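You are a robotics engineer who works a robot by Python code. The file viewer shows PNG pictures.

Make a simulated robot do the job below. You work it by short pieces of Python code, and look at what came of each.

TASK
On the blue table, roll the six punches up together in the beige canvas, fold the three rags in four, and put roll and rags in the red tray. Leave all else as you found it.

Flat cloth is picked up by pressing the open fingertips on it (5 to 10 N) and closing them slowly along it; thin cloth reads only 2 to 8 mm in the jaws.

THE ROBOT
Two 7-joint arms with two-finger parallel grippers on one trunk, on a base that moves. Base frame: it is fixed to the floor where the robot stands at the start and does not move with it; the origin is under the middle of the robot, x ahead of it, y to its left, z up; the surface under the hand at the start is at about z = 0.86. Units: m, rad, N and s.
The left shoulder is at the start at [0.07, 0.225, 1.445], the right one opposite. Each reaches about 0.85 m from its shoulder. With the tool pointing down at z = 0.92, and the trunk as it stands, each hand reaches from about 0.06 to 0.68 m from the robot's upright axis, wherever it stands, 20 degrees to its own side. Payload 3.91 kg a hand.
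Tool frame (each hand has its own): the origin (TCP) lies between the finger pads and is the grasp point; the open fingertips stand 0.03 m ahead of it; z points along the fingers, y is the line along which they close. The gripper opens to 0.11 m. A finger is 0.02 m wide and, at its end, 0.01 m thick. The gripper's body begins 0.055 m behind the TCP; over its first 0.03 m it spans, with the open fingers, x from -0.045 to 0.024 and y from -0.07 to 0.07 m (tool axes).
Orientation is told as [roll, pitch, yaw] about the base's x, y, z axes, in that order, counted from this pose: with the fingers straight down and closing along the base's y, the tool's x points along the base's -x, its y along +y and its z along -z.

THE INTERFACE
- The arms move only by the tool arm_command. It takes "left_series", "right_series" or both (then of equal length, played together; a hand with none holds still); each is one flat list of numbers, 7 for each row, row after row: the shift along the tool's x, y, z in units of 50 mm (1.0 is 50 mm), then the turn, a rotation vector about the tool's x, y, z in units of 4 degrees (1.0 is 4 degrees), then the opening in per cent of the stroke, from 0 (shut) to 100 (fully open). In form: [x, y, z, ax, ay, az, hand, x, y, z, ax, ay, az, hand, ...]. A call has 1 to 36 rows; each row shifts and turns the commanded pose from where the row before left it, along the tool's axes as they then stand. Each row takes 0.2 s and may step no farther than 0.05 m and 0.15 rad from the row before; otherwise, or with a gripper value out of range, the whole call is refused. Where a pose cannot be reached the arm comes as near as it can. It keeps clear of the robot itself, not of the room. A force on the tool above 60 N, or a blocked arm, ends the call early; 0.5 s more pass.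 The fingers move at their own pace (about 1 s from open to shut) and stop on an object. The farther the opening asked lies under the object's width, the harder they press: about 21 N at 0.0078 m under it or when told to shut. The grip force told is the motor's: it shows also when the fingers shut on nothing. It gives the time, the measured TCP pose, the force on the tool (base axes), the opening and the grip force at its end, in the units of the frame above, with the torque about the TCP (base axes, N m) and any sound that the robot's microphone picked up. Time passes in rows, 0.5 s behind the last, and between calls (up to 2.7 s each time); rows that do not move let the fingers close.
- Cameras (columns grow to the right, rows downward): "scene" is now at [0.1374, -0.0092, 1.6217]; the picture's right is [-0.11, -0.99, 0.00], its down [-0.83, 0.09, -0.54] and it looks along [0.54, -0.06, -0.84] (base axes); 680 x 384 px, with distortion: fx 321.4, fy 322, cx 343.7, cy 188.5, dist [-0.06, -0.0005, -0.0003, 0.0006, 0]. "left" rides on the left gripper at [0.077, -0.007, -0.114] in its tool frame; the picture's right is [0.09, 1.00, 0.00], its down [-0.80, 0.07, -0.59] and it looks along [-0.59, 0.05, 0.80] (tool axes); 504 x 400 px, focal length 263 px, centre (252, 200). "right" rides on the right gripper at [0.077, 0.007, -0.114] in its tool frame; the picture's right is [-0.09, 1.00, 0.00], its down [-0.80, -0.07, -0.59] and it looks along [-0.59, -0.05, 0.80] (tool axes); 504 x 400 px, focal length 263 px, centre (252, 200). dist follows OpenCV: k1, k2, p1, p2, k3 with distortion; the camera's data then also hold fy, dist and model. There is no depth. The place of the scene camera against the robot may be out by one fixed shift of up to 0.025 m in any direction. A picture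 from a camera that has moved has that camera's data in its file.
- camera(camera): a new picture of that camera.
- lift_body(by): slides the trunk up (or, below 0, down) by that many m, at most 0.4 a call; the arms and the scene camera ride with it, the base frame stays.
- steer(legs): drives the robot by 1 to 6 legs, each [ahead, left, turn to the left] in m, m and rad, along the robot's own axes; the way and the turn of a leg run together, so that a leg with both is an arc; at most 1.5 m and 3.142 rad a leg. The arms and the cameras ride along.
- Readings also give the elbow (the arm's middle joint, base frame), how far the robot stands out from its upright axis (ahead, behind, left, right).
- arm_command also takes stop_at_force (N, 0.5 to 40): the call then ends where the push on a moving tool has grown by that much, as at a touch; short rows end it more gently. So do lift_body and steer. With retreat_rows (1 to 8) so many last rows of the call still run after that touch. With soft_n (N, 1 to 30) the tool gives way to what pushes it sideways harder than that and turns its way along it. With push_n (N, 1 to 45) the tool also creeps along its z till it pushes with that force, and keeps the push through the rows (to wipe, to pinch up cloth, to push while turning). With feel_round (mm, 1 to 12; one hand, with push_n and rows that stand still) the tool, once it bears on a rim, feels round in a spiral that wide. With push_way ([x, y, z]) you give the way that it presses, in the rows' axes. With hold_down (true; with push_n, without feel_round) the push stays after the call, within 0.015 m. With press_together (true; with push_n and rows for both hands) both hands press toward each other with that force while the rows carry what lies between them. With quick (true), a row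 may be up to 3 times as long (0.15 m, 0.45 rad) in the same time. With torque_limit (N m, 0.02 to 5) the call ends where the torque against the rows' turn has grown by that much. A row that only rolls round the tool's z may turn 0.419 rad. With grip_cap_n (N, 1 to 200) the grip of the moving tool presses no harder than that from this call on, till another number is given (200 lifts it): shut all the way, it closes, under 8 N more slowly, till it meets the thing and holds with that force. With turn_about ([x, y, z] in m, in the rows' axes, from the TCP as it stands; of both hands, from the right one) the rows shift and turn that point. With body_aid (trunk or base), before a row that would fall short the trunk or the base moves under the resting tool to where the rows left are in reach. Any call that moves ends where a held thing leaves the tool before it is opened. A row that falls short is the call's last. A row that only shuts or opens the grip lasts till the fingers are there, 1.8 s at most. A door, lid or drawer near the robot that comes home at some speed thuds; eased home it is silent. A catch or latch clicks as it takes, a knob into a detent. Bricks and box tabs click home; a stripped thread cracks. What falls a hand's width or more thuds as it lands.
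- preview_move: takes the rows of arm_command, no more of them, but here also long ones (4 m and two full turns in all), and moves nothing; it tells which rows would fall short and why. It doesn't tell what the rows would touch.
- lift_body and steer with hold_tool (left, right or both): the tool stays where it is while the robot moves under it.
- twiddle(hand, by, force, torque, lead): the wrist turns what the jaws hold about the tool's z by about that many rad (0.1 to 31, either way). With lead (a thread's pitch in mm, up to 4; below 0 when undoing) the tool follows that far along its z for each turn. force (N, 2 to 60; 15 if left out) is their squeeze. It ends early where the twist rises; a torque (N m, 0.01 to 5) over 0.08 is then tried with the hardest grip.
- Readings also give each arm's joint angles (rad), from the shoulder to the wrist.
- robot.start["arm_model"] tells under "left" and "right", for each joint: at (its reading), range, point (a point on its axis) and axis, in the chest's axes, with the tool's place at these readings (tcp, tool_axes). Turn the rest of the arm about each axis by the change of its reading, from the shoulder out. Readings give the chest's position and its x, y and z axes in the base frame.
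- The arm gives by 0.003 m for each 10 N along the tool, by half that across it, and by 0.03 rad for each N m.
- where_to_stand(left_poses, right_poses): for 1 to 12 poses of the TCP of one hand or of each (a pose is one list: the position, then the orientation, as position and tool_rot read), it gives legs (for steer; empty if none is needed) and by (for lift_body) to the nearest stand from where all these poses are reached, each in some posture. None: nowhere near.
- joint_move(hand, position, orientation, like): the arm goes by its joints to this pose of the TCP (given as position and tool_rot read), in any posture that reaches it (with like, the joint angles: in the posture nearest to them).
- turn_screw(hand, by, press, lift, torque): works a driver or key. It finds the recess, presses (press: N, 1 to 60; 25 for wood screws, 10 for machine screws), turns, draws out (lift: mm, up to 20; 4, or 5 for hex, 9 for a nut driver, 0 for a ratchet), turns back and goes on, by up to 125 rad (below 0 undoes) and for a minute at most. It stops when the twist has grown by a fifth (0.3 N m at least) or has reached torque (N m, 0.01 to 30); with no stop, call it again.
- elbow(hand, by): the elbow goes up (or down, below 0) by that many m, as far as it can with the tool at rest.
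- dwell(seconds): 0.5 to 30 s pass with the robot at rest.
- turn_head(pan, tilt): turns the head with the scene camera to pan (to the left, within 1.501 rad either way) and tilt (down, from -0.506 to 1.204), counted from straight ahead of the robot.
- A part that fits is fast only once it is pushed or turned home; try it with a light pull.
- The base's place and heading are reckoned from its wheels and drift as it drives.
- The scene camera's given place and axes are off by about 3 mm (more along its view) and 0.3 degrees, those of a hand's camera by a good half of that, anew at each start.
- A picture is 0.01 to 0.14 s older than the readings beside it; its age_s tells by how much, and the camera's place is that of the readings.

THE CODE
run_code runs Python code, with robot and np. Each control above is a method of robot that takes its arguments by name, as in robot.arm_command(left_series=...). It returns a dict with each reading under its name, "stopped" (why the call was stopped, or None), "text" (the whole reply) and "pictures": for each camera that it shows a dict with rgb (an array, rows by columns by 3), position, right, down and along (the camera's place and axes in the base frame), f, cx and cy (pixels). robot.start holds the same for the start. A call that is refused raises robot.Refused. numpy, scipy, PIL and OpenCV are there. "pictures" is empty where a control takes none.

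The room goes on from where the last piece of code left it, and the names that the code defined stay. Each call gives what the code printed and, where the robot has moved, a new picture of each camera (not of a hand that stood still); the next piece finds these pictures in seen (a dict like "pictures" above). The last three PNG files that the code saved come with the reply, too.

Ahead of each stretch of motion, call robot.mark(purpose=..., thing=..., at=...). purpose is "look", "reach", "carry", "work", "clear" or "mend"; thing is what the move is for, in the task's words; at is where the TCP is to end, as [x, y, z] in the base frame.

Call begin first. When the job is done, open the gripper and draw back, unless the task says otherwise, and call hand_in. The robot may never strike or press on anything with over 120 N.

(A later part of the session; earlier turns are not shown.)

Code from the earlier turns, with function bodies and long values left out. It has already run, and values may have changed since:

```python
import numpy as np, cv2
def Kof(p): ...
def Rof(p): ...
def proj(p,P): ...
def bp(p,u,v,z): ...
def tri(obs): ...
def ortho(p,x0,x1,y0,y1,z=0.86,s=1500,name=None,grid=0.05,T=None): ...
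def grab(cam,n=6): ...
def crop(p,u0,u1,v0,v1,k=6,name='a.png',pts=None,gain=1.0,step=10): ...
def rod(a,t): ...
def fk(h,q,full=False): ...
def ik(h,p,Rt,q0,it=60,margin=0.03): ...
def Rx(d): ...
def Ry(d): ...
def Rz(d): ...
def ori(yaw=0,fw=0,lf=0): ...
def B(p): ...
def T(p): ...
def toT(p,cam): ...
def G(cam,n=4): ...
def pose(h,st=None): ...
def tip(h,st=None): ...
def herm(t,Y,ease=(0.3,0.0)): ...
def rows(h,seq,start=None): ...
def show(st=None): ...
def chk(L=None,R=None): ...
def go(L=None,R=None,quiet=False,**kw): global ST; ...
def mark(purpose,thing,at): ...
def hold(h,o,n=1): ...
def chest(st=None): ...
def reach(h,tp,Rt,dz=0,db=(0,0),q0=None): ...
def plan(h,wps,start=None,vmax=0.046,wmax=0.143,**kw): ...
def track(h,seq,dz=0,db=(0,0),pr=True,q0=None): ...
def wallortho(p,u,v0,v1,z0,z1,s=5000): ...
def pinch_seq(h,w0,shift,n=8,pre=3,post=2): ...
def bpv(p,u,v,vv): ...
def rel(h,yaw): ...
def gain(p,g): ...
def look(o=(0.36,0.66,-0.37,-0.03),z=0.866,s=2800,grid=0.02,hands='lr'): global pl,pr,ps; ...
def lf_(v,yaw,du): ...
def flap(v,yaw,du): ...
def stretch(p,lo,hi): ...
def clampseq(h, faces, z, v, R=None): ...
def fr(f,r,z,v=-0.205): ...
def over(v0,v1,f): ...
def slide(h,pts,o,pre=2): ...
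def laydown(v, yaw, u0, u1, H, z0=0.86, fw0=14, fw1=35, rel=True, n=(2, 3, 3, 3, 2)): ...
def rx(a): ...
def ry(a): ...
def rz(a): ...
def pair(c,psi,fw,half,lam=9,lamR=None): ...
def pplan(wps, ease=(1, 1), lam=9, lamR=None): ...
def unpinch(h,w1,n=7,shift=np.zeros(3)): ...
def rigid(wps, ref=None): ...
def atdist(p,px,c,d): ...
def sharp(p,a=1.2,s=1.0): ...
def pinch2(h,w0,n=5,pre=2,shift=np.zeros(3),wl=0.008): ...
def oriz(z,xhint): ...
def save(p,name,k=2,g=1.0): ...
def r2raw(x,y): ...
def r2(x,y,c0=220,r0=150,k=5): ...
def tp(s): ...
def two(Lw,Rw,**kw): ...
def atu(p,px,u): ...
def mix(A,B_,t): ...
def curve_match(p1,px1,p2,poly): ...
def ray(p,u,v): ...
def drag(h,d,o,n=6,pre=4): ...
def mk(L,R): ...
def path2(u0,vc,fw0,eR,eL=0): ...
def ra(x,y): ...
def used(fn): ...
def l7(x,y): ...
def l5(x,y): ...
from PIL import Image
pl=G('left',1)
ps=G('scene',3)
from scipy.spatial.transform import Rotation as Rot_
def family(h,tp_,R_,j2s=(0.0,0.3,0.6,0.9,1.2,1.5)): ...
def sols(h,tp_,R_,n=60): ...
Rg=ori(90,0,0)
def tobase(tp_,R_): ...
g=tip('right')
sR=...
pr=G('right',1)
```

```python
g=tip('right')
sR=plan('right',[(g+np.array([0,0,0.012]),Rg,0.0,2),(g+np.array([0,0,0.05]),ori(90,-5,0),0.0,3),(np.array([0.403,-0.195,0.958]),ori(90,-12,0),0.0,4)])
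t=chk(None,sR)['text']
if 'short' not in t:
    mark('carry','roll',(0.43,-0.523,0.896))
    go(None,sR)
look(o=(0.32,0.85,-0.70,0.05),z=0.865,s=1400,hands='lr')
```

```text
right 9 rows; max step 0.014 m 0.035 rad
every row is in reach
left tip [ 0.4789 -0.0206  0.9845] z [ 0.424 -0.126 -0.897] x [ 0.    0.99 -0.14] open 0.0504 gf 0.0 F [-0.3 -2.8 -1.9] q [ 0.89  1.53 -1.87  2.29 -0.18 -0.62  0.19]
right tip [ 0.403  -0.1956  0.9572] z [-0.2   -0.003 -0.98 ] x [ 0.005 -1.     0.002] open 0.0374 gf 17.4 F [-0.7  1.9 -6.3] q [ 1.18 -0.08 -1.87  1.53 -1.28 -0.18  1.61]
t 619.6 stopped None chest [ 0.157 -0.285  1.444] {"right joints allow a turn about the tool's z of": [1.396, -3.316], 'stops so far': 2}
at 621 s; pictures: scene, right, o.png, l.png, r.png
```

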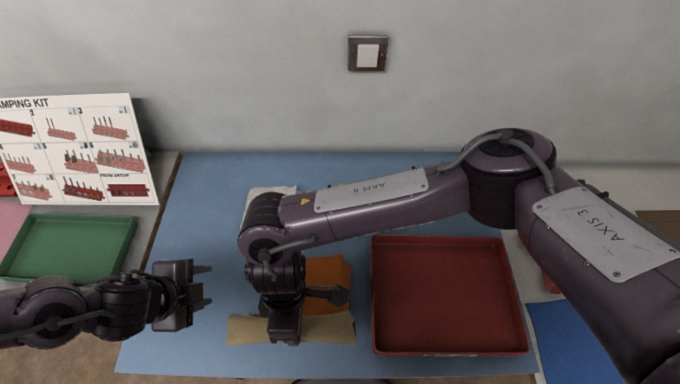

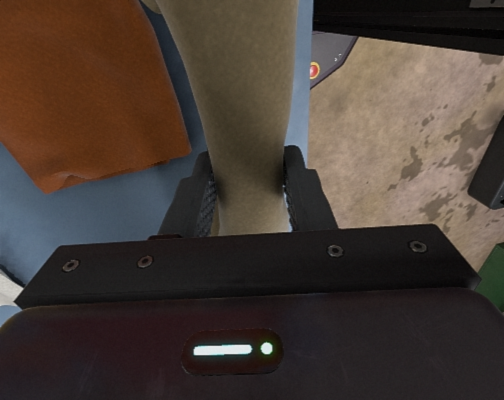

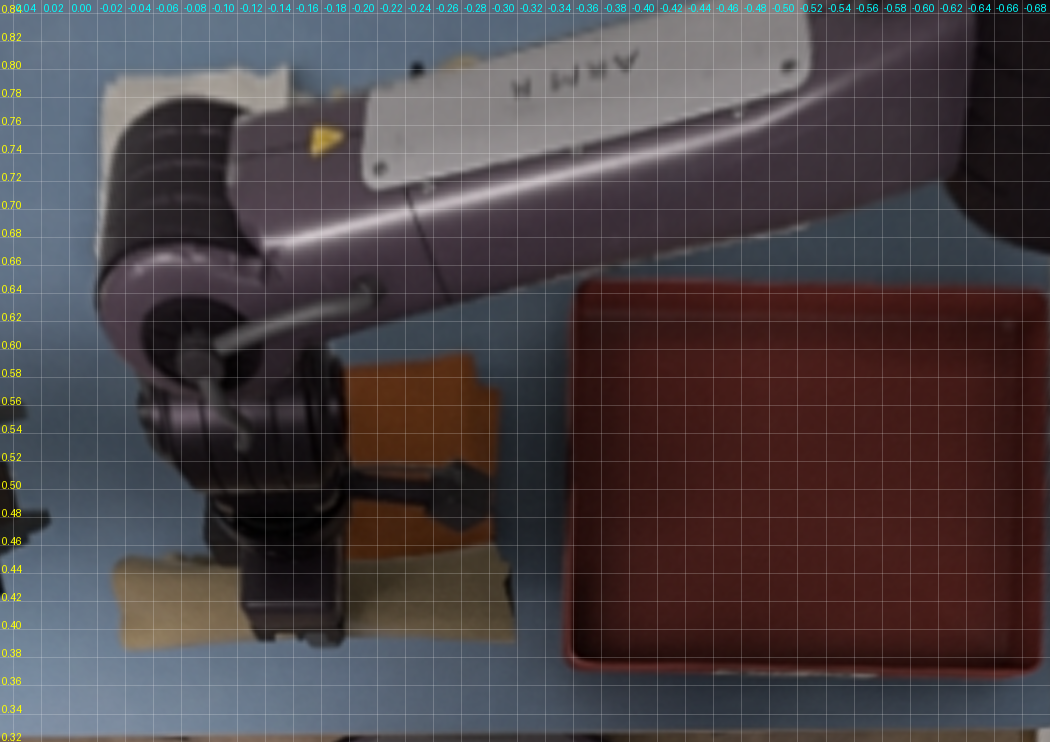

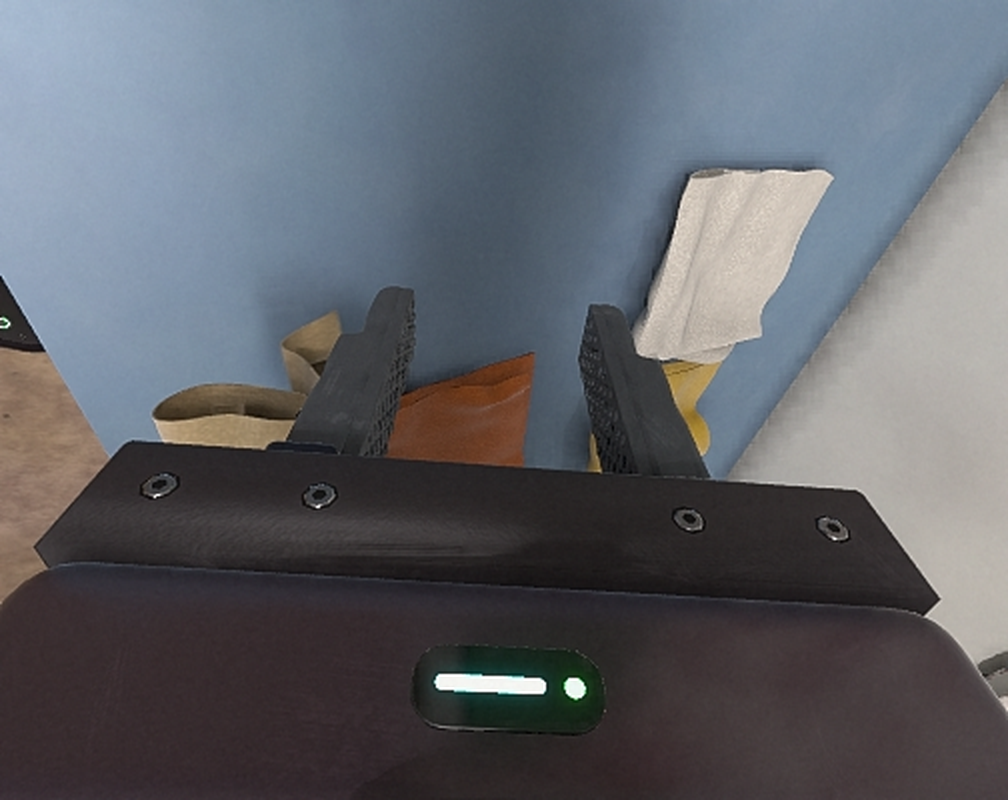

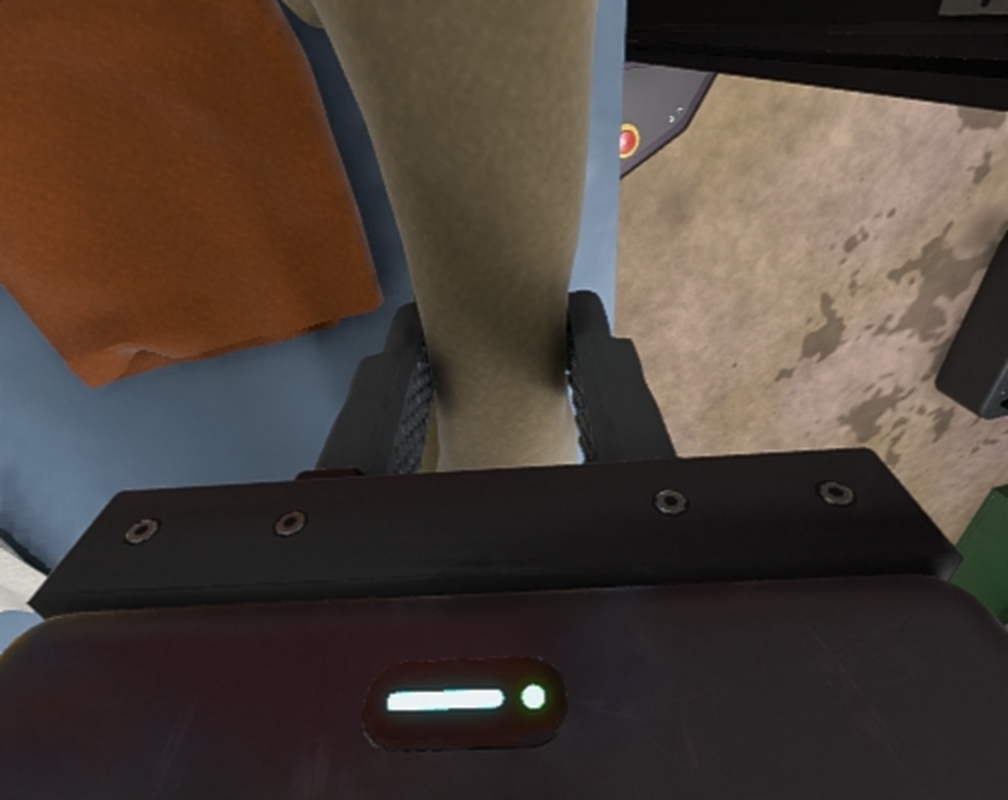

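```python
def onv(p,x,y,v):
    a=np.array(p['position']); b=bp(p,x,y,0.86); d=b-a
    return a+d*(v-a[1])/d[1]
for x,y in [(153,412),(200,383),(305,395),(282,342),(300,328),(337,312),(342,335)]:
    print((x,y),[np.round(onv(pl,x/2,y/2,v),3) for v in (-0.05,-0.06,-0.07)])
Image.fromarray(pl['rgb'][140:235,60:200]).resize((1120,760),Image.BICUBIC).save('l.png')
Image.fromarray(ps['rgb'][295:360,215:370]).resize((1240,520),Image.BICUBIC).save('o.png')
```

```text
(153, 412) [array([ 0.378, -0.05 ,  0.966]), array([ 0.375, -0.06 ,  0.955]), array([ 0.372, -0.07 ,  0.944])]
(200, 383) [array([ 0.391, -0.05 ,  0.957]), array([ 0.389, -0.06 ,  0.945]), array([ 0.387, -0.07 ,  0.933])]
(305, 395) [array([ 0.42, -0.05,  0.97]), array([ 0.421, -0.06 ,  0.96 ]), array([ 0.421, -0.07 ,  0.949])]
(282, 342) [array([ 0.417, -0.05 ,  0.942]), array([ 0.417, -0.06 ,  0.929]), array([ 0.418, -0.07 ,  0.916])]
(300, 328) [array([ 0.424, -0.05 ,  0.935]), array([ 0.425, -0.06 ,  0.921]), array([ 0.426, -0.07 ,  0.908])]
(337, 312) [array([ 0.439, -0.05 ,  0.928]), array([ 0.441, -0.06 ,  0.914]), array([ 0.443, -0.07 ,  0.9  ])]
(342, 335) [array([ 0.437, -0.05 ,  0.942]), array([ 0.439, -0.06 ,  0.929]), array([ 0.441, -0.07 ,  0.917])]
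at 621 s; pictures: l.png, o.png
```

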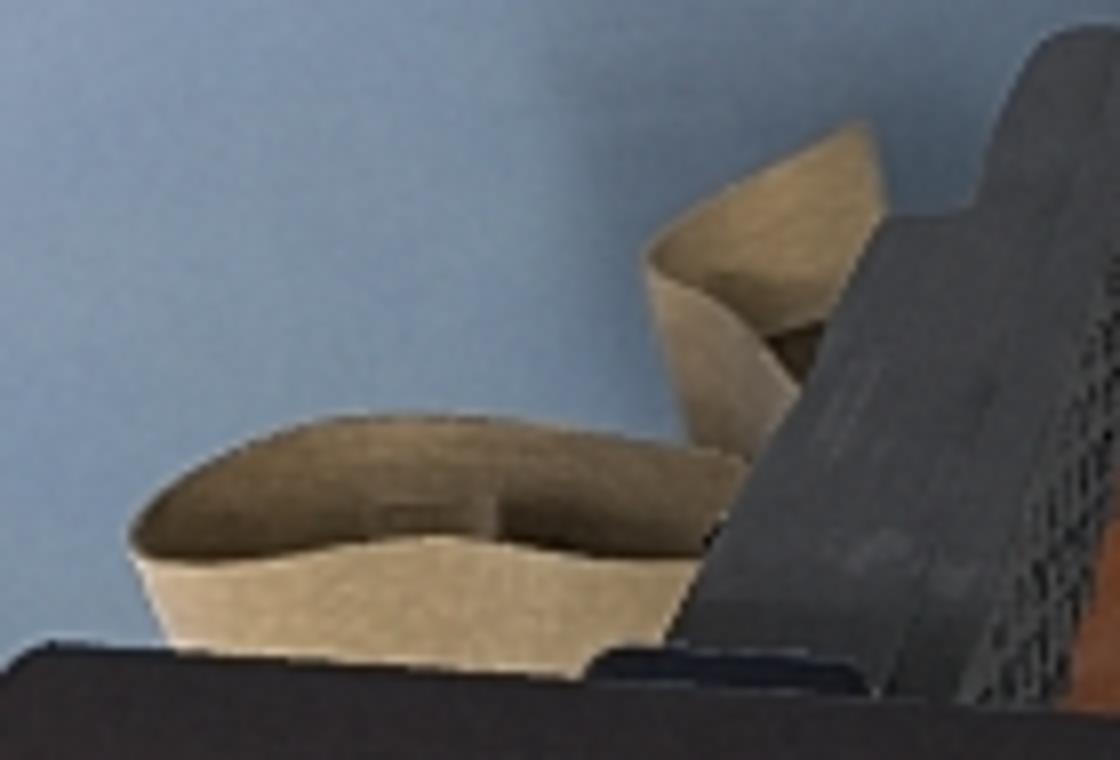

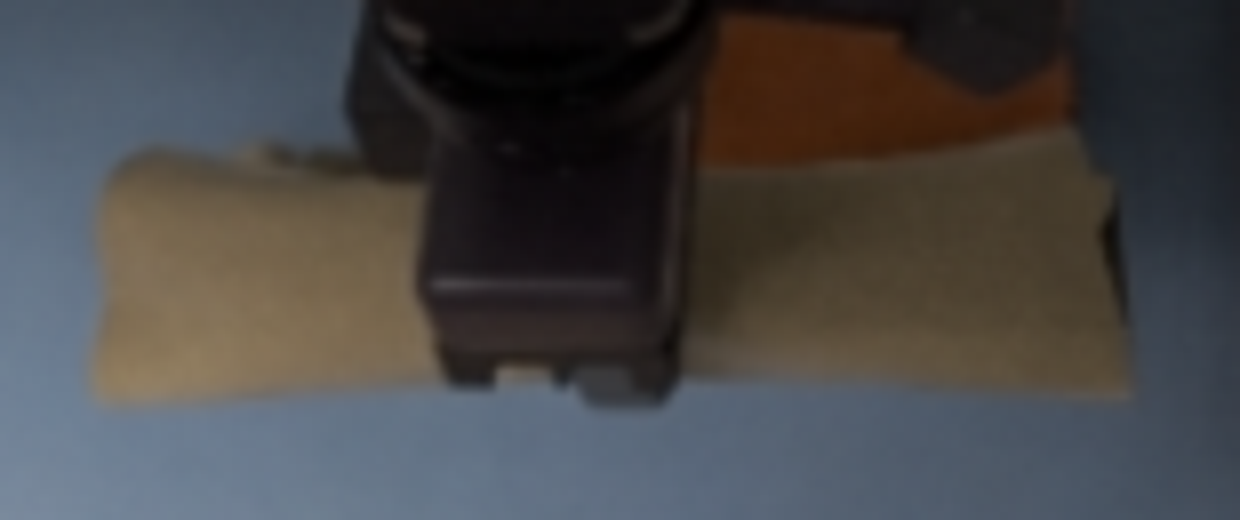

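```python
Rw=[(np.array([0.415,-0.235,0.968]),ori(90,-13,0),0.0,3),(np.array([0.47,-0.47,0.968]),ori(89,-18,0),0.0,8),(np.array([0.485,-0.522,0.955]),ori(89,-20,0),0.0,3),(np.array([0.49,-0.522,0.918]),ori(89,-22,0),0.0,3)]
rest=[(np.array([0.525,-0.522,0.899]),ori(89,-22,0),0.0,3),(np.array([0.55,-0.522,0.889]),ori(89,-22,0),0.0,2),(np.array([0.564,-0.522,0.879]),ori(89,-20,0),0.0,2),(np.array([0.573,-0.522,0.870]),ori(89,-4,0),0.0,4)]
sA=plan('right',Rw+rest)
tr=np.array(track('right',sA,pr=False)); print(np.round(tr[::3],2))
t=chk(None,sA)['text']
if 'short' not in t:
    sR=plan('right',Rw)
    mark('carry','roll',(0.573,-0.522,0.90))
    go(None,sR)
look(o=(0.32,0.85,-0.70,0.05),z=0.865,s=1400,hands='lr')
```

```text
[[ 1.19 -0.04 -1.87  1.55 -1.28 -0.17  1.6   0.23]
 [ 1.22  0.13 -1.86  1.67 -1.28 -0.14  1.54  0.01]
 [ 1.27  0.42 -1.89  1.8  -1.25 -0.11  1.38  0.01]
 [ 1.32  0.68 -1.94  1.82 -1.23 -0.04  1.15  0.01]
 [ 1.34  0.8  -1.98  1.73 -1.23  0.02  0.94  0.01]
 [ 1.29  0.74 -2.    1.58 -1.2   0.07  0.86  0.01]
 [ 1.25  0.64 -2.02  1.4  -1.17  0.12  0.79  0.01]
 [ 1.23  0.52 -2.03  1.16 -1.17  0.21  0.7   0.01]
 [ 1.22  0.52 -2.03  1.16 -1.1   0.15  0.7   0.  ]
 [ 1.21  0.68 -2.03  1.41 -0.9  -0.13  0.77  0.01]]
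right 28 rows; max step 0.035 m 0.085 rad
every row is in reach
left tip [ 0.4791 -0.0214  0.9847] z [ 0.424 -0.126 -0.897] x [ 0.    0.99 -0.14] open 0.0504 gf 0.1 F [-1.1 -0.2 -1.9] q [ 0.89  1.53 -1.87  2.29 -0.18 -0.61  0.19]
right tip [ 0.4885 -0.5217  0.9175] z [-0.377  0.003 -0.926] x [-0.021 -1.     0.005] open 0.026 gf 21.0 F [-0.5  1.  -6. ] q [ 1.32  0.7  -2.09  1.56 -1.13  0.11  0.88]
t 625.9 stopped None chest [ 0.157 -0.288  1.444] {"right joints allow a turn about the tool's z of": [2.269, -4.014], 'stops so far': 2}
at 626 s; pictures: scene, right, o.png, l.png, r.png
```

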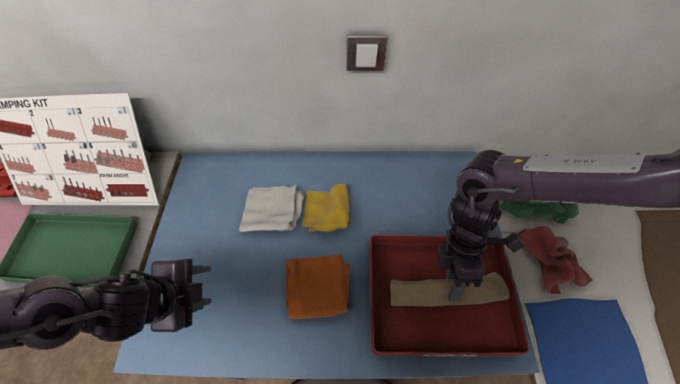

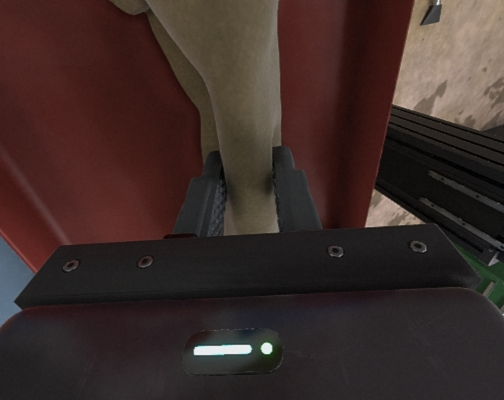

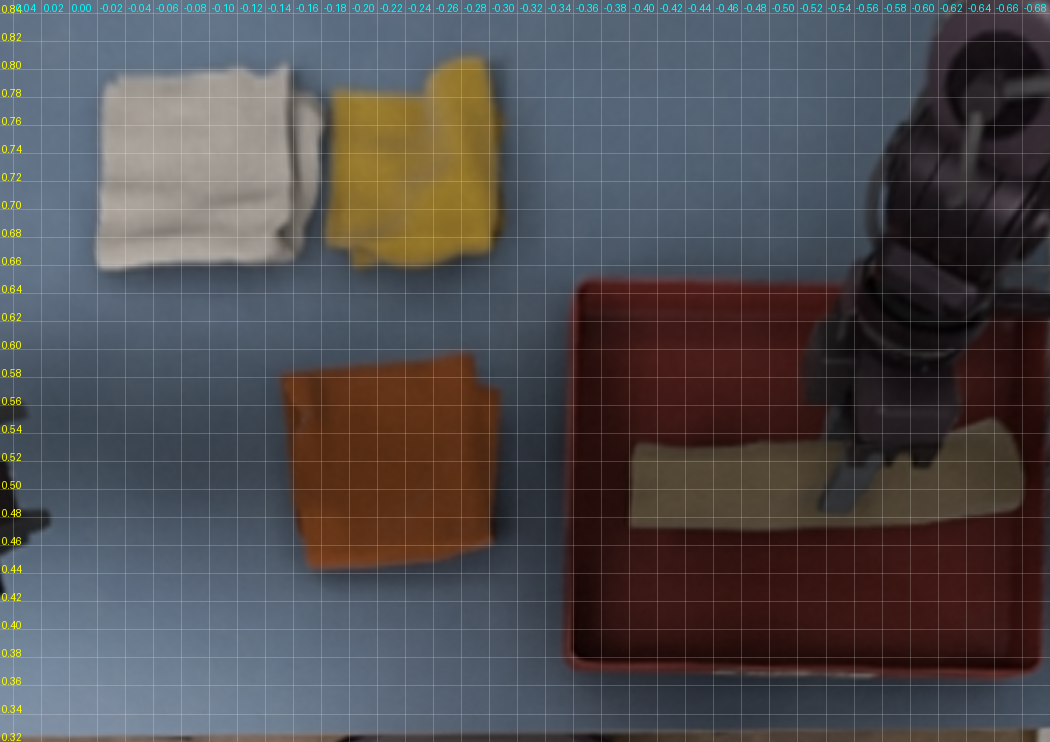

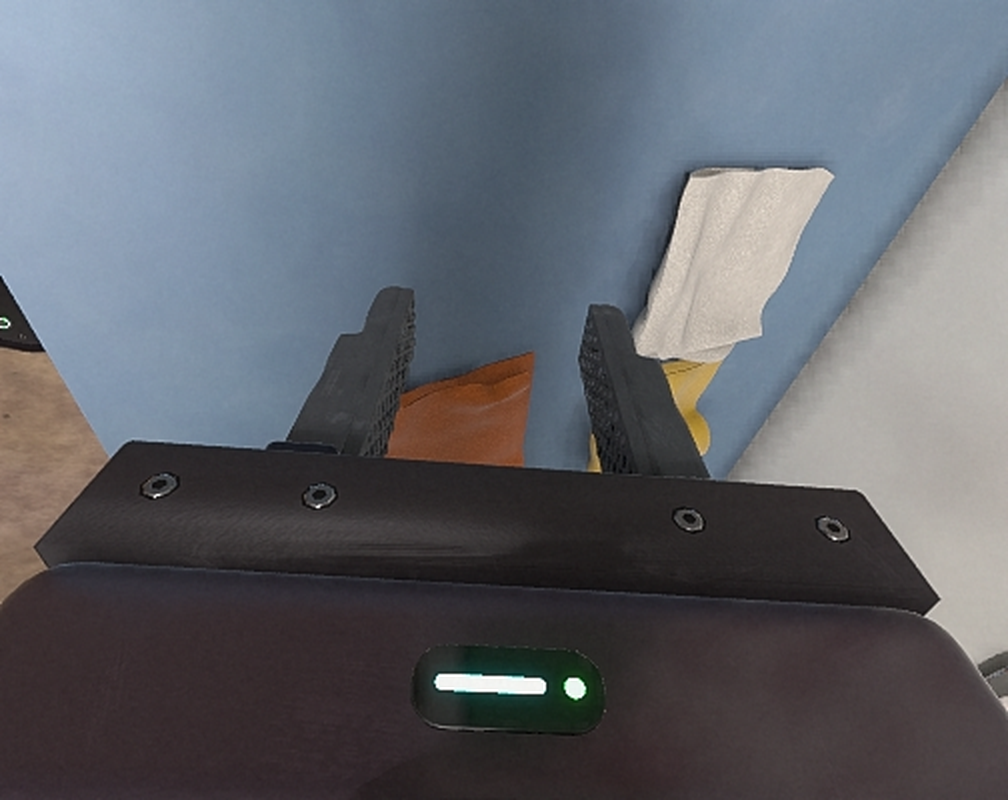

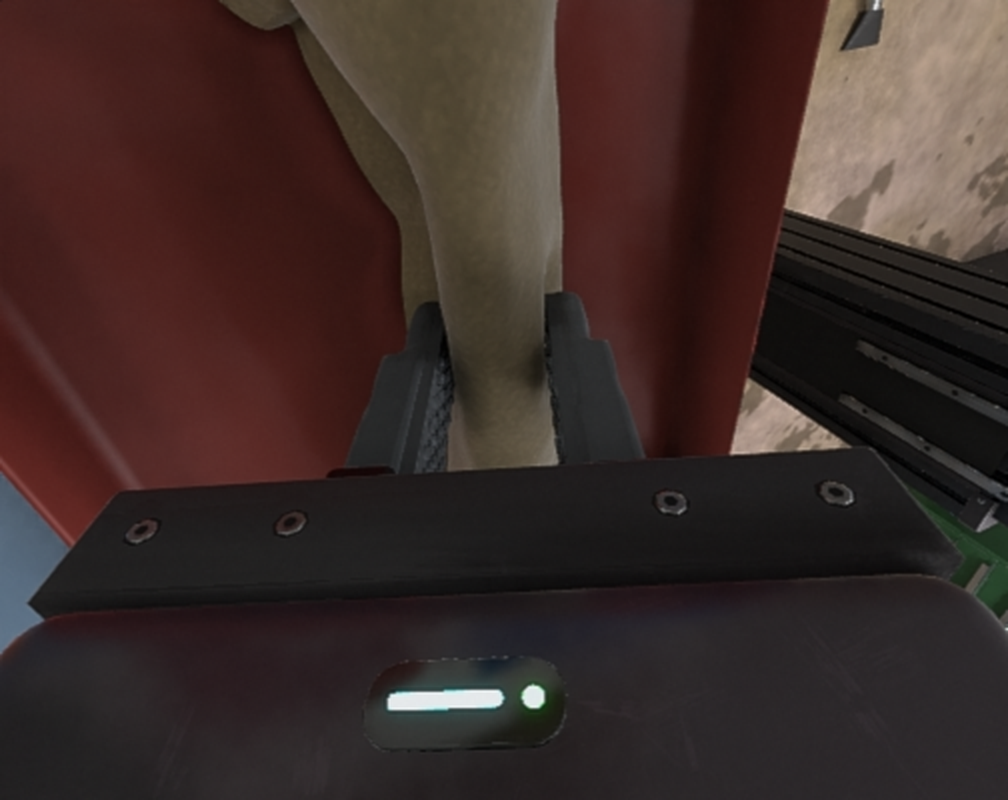

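```python
Rw=[(np.array([0.50,-0.520,0.905]),ori(89,-22,0),0.0,2),(np.array([0.53,-0.519,0.897]),ori(89,-22,0),0.0,3),(np.array([0.555,-0.518,0.892]),ori(89,-20,0),0.0,3),(np.array([0.572,-0.518,0.886]),ori(89,-14,0),0.0,3)]
sR=plan('right',Rw)
t=chk(None,sR)['text']
if 'short' not in t: go(None,sR)
look(o=(0.32,0.70,-0.72,-0.30),z=0.88,s=2400,hands='r')
```

```text
right 11 rows; max step 0.011 m 0.041 rad
every row is in reach
left tip [ 0.479  -0.0211  0.9846] z [ 0.424 -0.126 -0.897] x [ 0.    0.99 -0.14] open 0.0504 gf 0.0 F [-1.4 -0.  -1.3] q [ 0.89  1.54 -1.87  2.29 -0.18 -0.61  0.19]
right tip [ 0.5726 -0.5181  0.8858] z [-0.244  0.002 -0.97 ] x [-0.02  -1.     0.003] open 0.026 gf 21.1 F [-0.2  0.4 -6. ] q [ 1.28  0.56 -2.08  1.28 -1.04  0.1   0.78]
t 629.0 stopped None chest [ 0.158 -0.288  1.444] {"right joints allow a turn about the tool's z of": [2.443, -4.014], 'stops so far': 2}
at 629 s; pictures: scene, right, o.png, r.png
```

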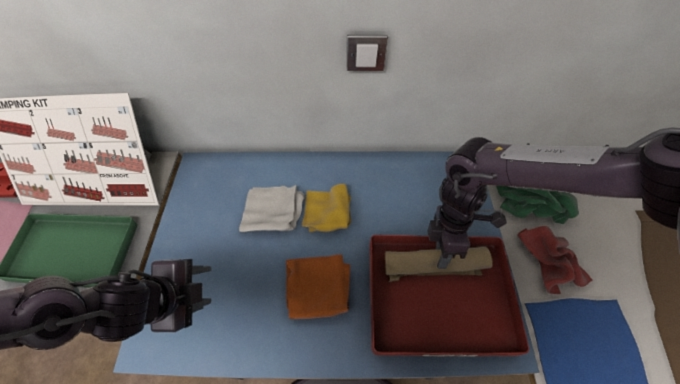

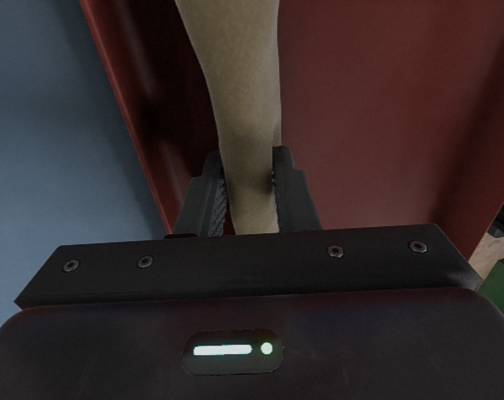

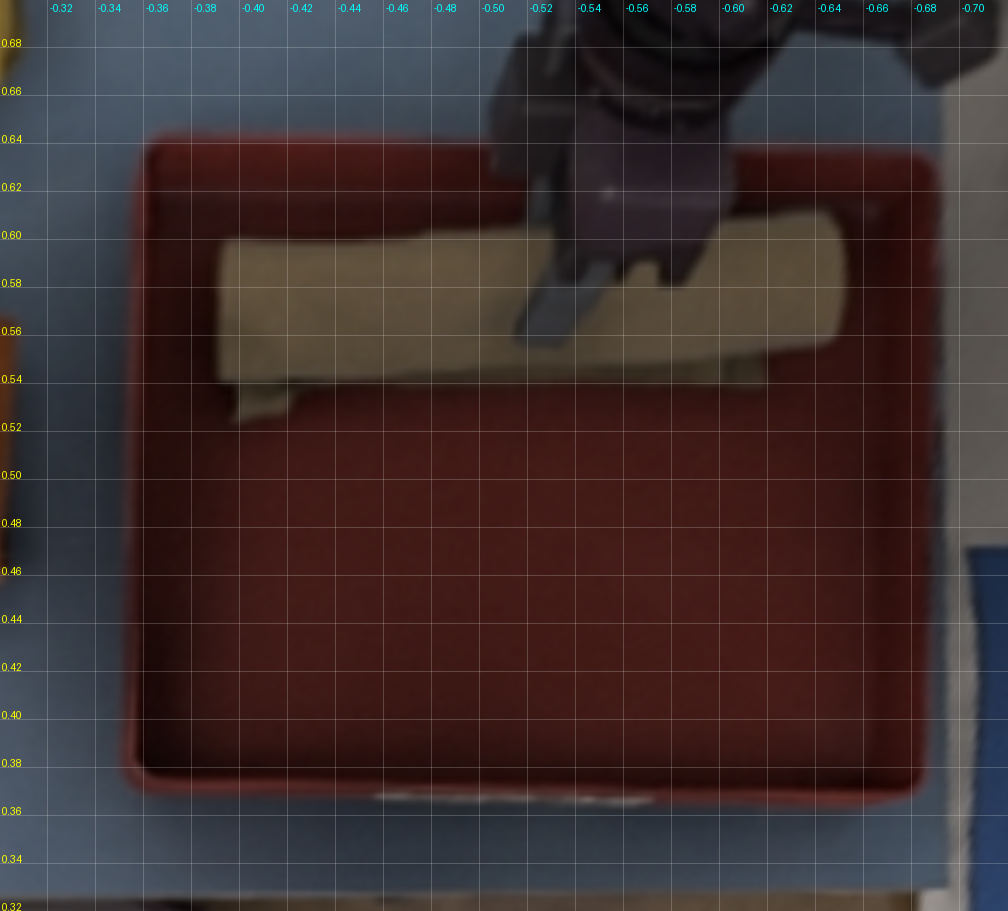

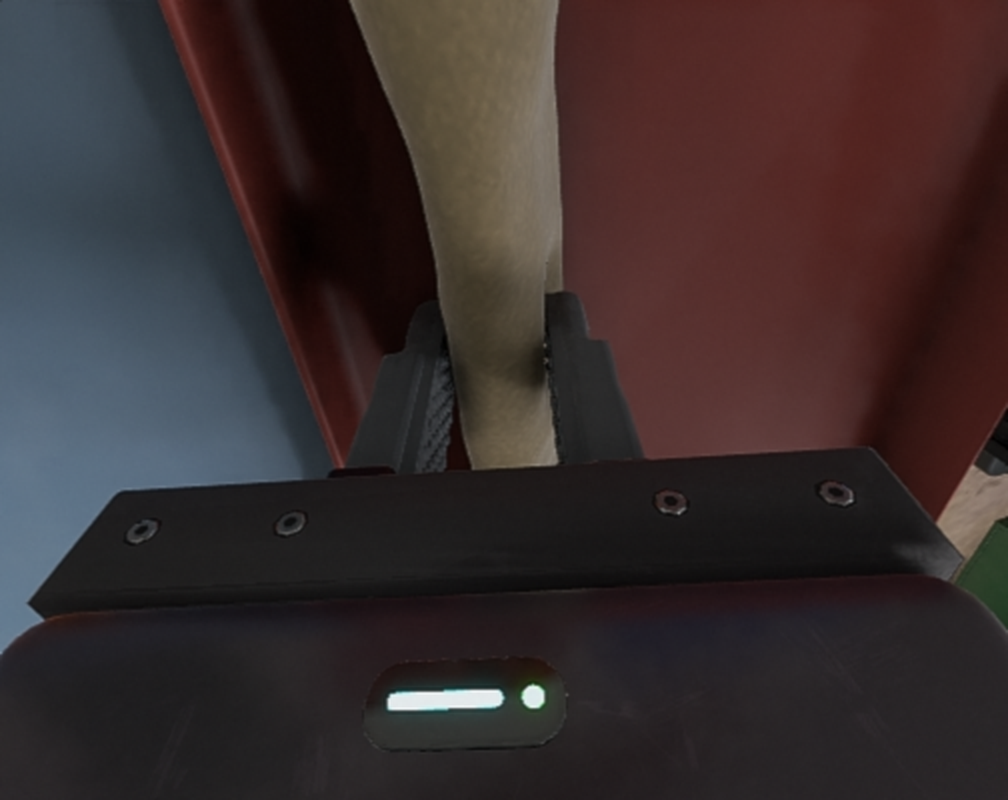

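```python
Rw=[(np.array([0.579,-0.517,0.880]),ori(86,-8,0),0.0,3),(np.array([0.581,-0.517,0.869]),ori(86,-3,0),0.0,5)]
sR=plan('right',Rw)
go(None,sR,stop_at_force=7)
look(o=(0.32,0.70,-0.72,-0.30),z=0.88,s=2400,hands='r')
```

```text
left tip [ 0.4793 -0.0211  0.9847] z [ 0.424 -0.126 -0.897] x [ 0.    0.99 -0.14] open 0.0504 gf 0.0 F [ 0.1  0.2 -0.8] q [ 0.89  1.53 -1.87  2.29 -0.18 -0.61  0.19]
right tip [ 0.5803 -0.5169  0.8787] z [-0.096 -0.006 -0.995] x [-0.063 -0.998  0.012] open 0.026 gf 21.5 F [-1.2  0.8 -1.9] q [ 1.26  0.64 -2.06  1.41 -0.94 -0.08  0.86]
t 631.2 stopped stopped in row 7 (right hand): the force on the tool changed by as much as was asked; the commanded pose now lies on the row's line, as far along as the tool got chest [ 0.157 -0.288  1.444] {"right joints allow a turn about the tool's z of": [2.443, -4.014], 'stops so far': 2, 'stopped in row 7 (right hand)': "the force on the tool changed by as much as was asked; the commanded pose now lies on the row's line, as far along as the tool got"}
at 631 s; pictures: scene, right, o.png, r.png
```

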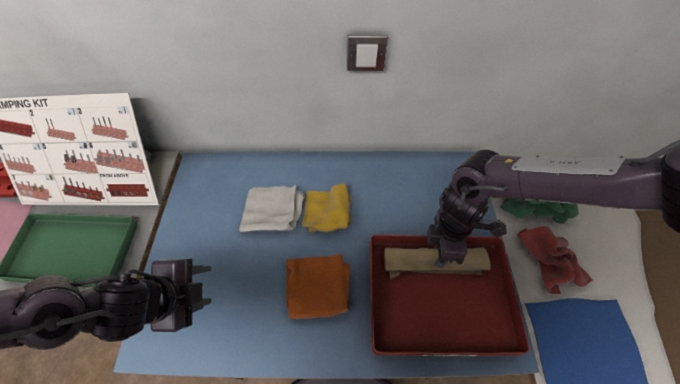

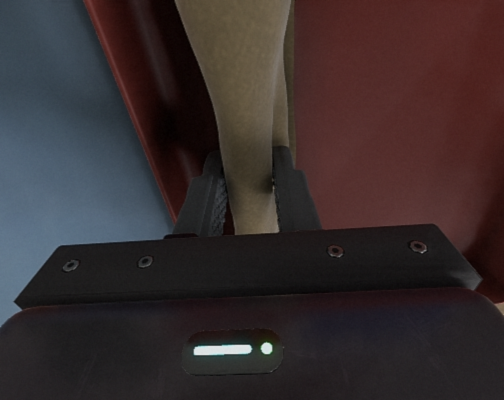

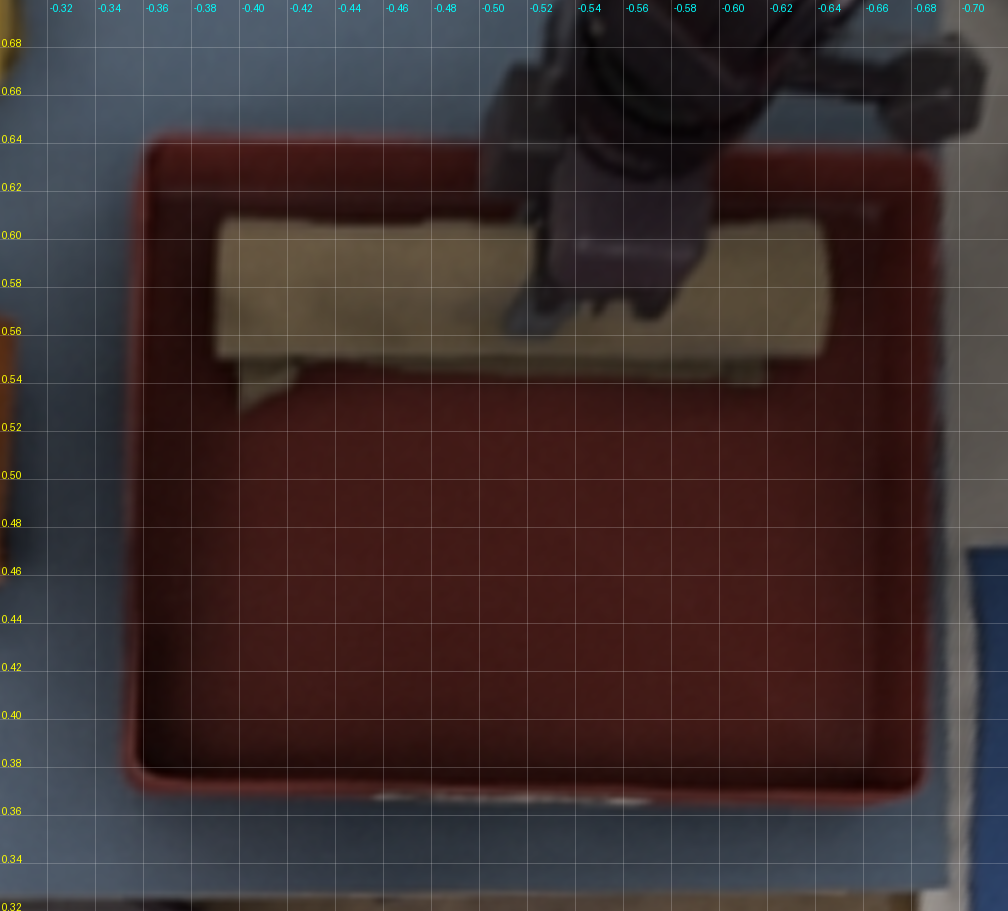

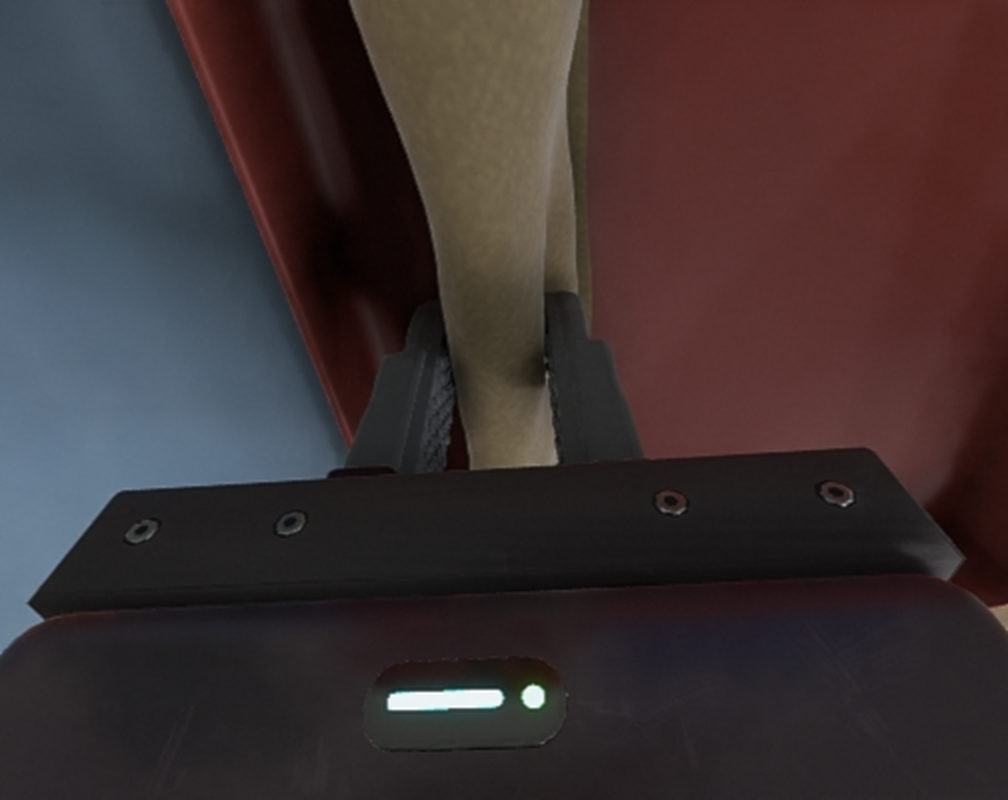

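```python
g=tip('right'); Rr=pose('right')[1]
Rw=[(g+np.array([-0.002,0,0]),Rr,0.052,5),(g+np.array([-0.002,0,0.0]),Rr,0.052,1),(g+np.array([-0.002,0,0.035]),ori(86,-2,0),0.055,3),(np.array([0.56,-0.49,0.965]),ori(90,4,3),0.055,3)]
sR=plan('right',Rw)
mark('clear','roll',(0.56,-0.49,0.995))
go(None,sR)
look(o=(0.32,0.85,-0.72,0.0),z=0.87,s=1500,hands='r')
```

```text
left tip [ 0.4789 -0.021   0.9847] z [ 0.424 -0.126 -0.897] x [ 0.    0.99 -0.14] open 0.0504 gf 0.0 F [-0.2 -0.2 -1.2] q [ 0.89  1.53 -1.87  2.28 -0.18 -0.61  0.19]
right tip [ 0.5586 -0.4899  0.9648] z [ 0.091  0.055 -0.994] x [-0.004 -0.998 -0.056] open 0.0553 gf 0.1 F [ 0.1 -0.1  0.1] q [ 1.41  0.88 -2.04  1.89 -0.93 -0.32  0.94]
t 635.0 stopped None chest [ 0.156 -0.287  1.444] {"right joints allow a turn about the tool's z of": [2.094, -4.014], 'stops so far': 2}
at 635 s; pictures: scene, right, o.png, r.png
```

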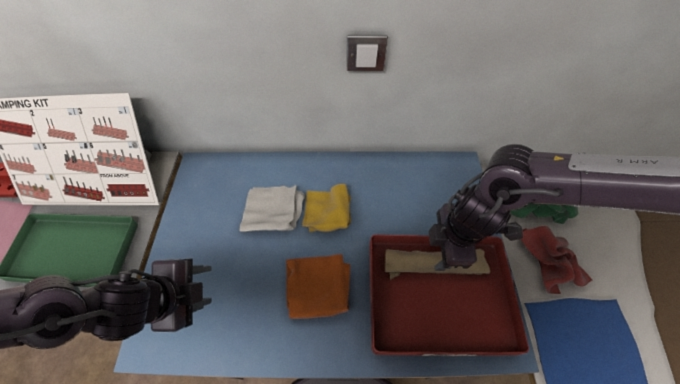

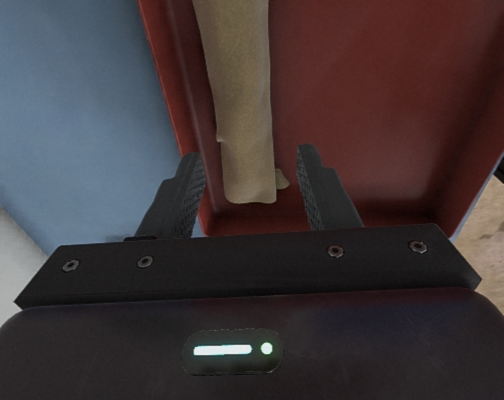

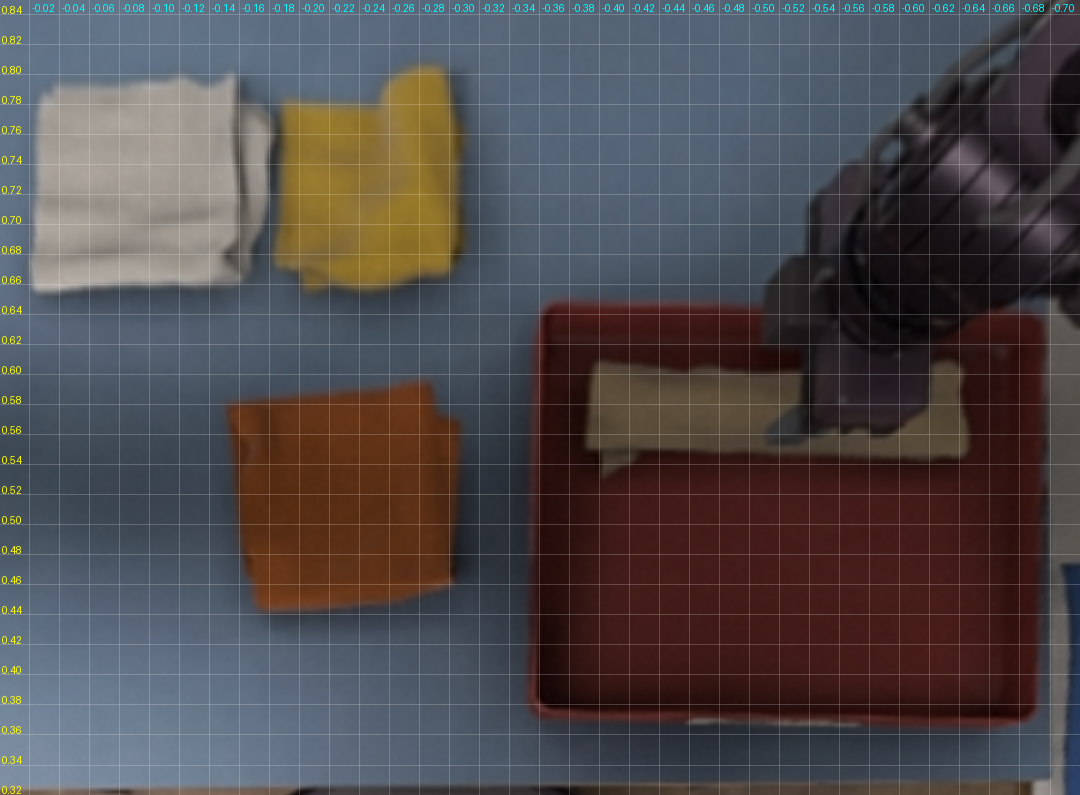

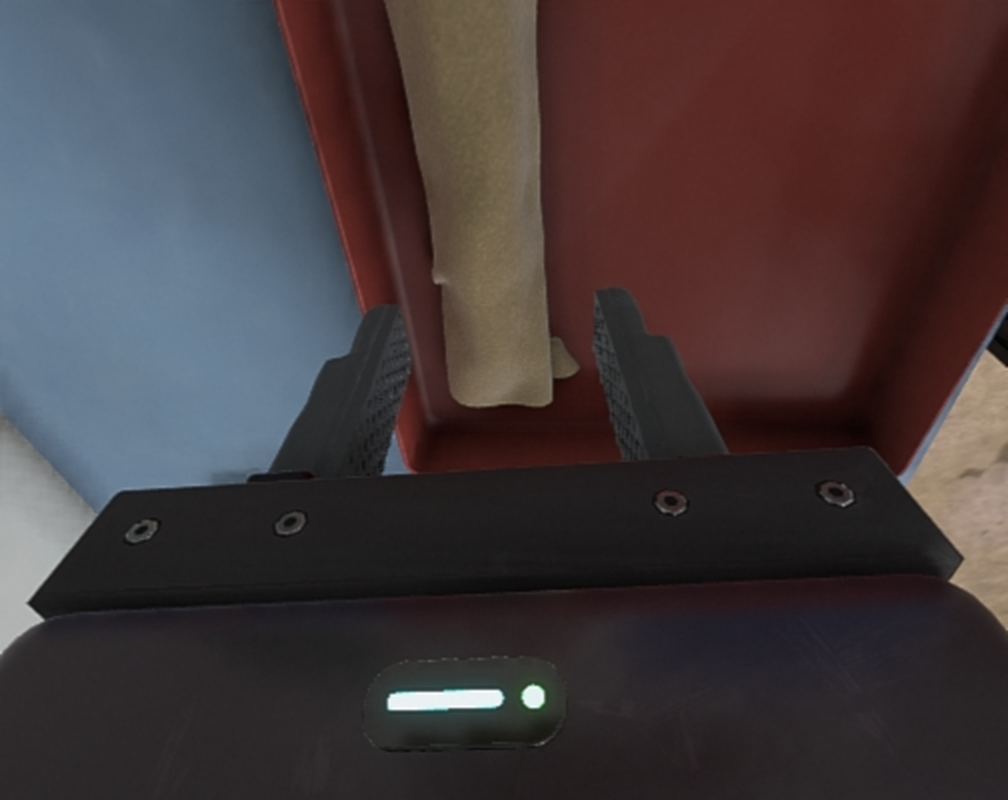

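```python
Image.fromarray(pr['rgb'][90:220,190:310]).resize((960,1040),Image.BICUBIC).save('a.png')
def hands(dpsi,fw,lean=7):
    Z=Rot_.from_euler('z',dpsi,degrees=True).as_matrix()
    return Z@ori(-90,fw,-lean), Z@ori(90,fw,lean)
RL,RR=hands(5,6)
gl=np.array([0.455,-0.189,0.868]); gr=np.array([0.466,-0.284,0.868])
Lw=[(np.array([0.46,-0.15,0.94]),RL,0.04,5),(gl+np.array([0,0,0.035]),RL,0.038,3)]
Rw=[(np.array([0.475,-0.33,0.945]),RR,0.04,5),(gr+np.array([0,0,0.035]),RR,0.038,3)]
sL,sR=two(Lw,Rw)
t=chk(sL,sR)['text']
for h,s in (('left',sL),('right',sR)): print(np.round(np.array(track(h,s,pr=False))[[2,5,-1]],2))
if 'short' not in t:
    mark('reach','orange rag',(gl+gr)/2+np.array([0,0,.03]))
    go(sL,sR)
    pl=G('left',1); pr=G('right',1)
    Image.fromarray(pl['rgb']).resize((1008,800),Image.BICUBIC).save('l.png');Image.fromarray(pr['rgb']).resize((1008,800),Image.BICUBIC).save('r.png')
```

```text
left 8 rows; max step 0.032 m 0.088 rad
right 8 rows; max step 0.043 m 0.029 rad
every row is in reach
[[ 0.98  1.13 -1.76  2.18 -0.78 -0.68  0.82  0.05]
 [ 0.94  0.83 -1.75  2.02 -0.92 -0.69  1.04  0.  ]
 [ 0.89  0.74 -1.77  1.93 -0.87 -0.72  1.03  0.24]]
[[ 1.32  0.67 -2.02  1.97 -0.92 -0.46  1.12  0.02]
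 [ 1.21  0.41 -2.    1.87 -0.94 -0.55  1.26  0.01]
 [ 1.14  0.3  -2.01  1.75 -0.89 -0.56  1.24  0.  ]]
left tip [ 0.4553 -0.188   0.9031] z [ 0.115 -0.114 -0.987] x [-0.083  0.989 -0.124] open 0.0395 gf 0.0 F [-1.6 -0.4 -0.5] q [ 0.89  0.75 -1.77  1.94 -0.87 -0.73  1.02]
right tip [ 0.4656 -0.2841  0.9024] z [ 0.085  0.127 -0.988] x [ 0.085 -0.989 -0.12 ] open 0.0395 gf 0.1 F [ 1.1 -0.3  0.4] q [ 1.13  0.31 -2.    1.75 -0.91 -0.57  1.24]
t 637.7 stopped None chest [ 0.157 -0.287  1.444] {"left joints allow a turn about the tool's z of": [4.538, -4.887], "right joints allow a turn about the tool's z of": [4.887, -4.712], 'stops so far': 2}
at 638 s; pictures: scene, right, left, a.png, l.png, r.png
```

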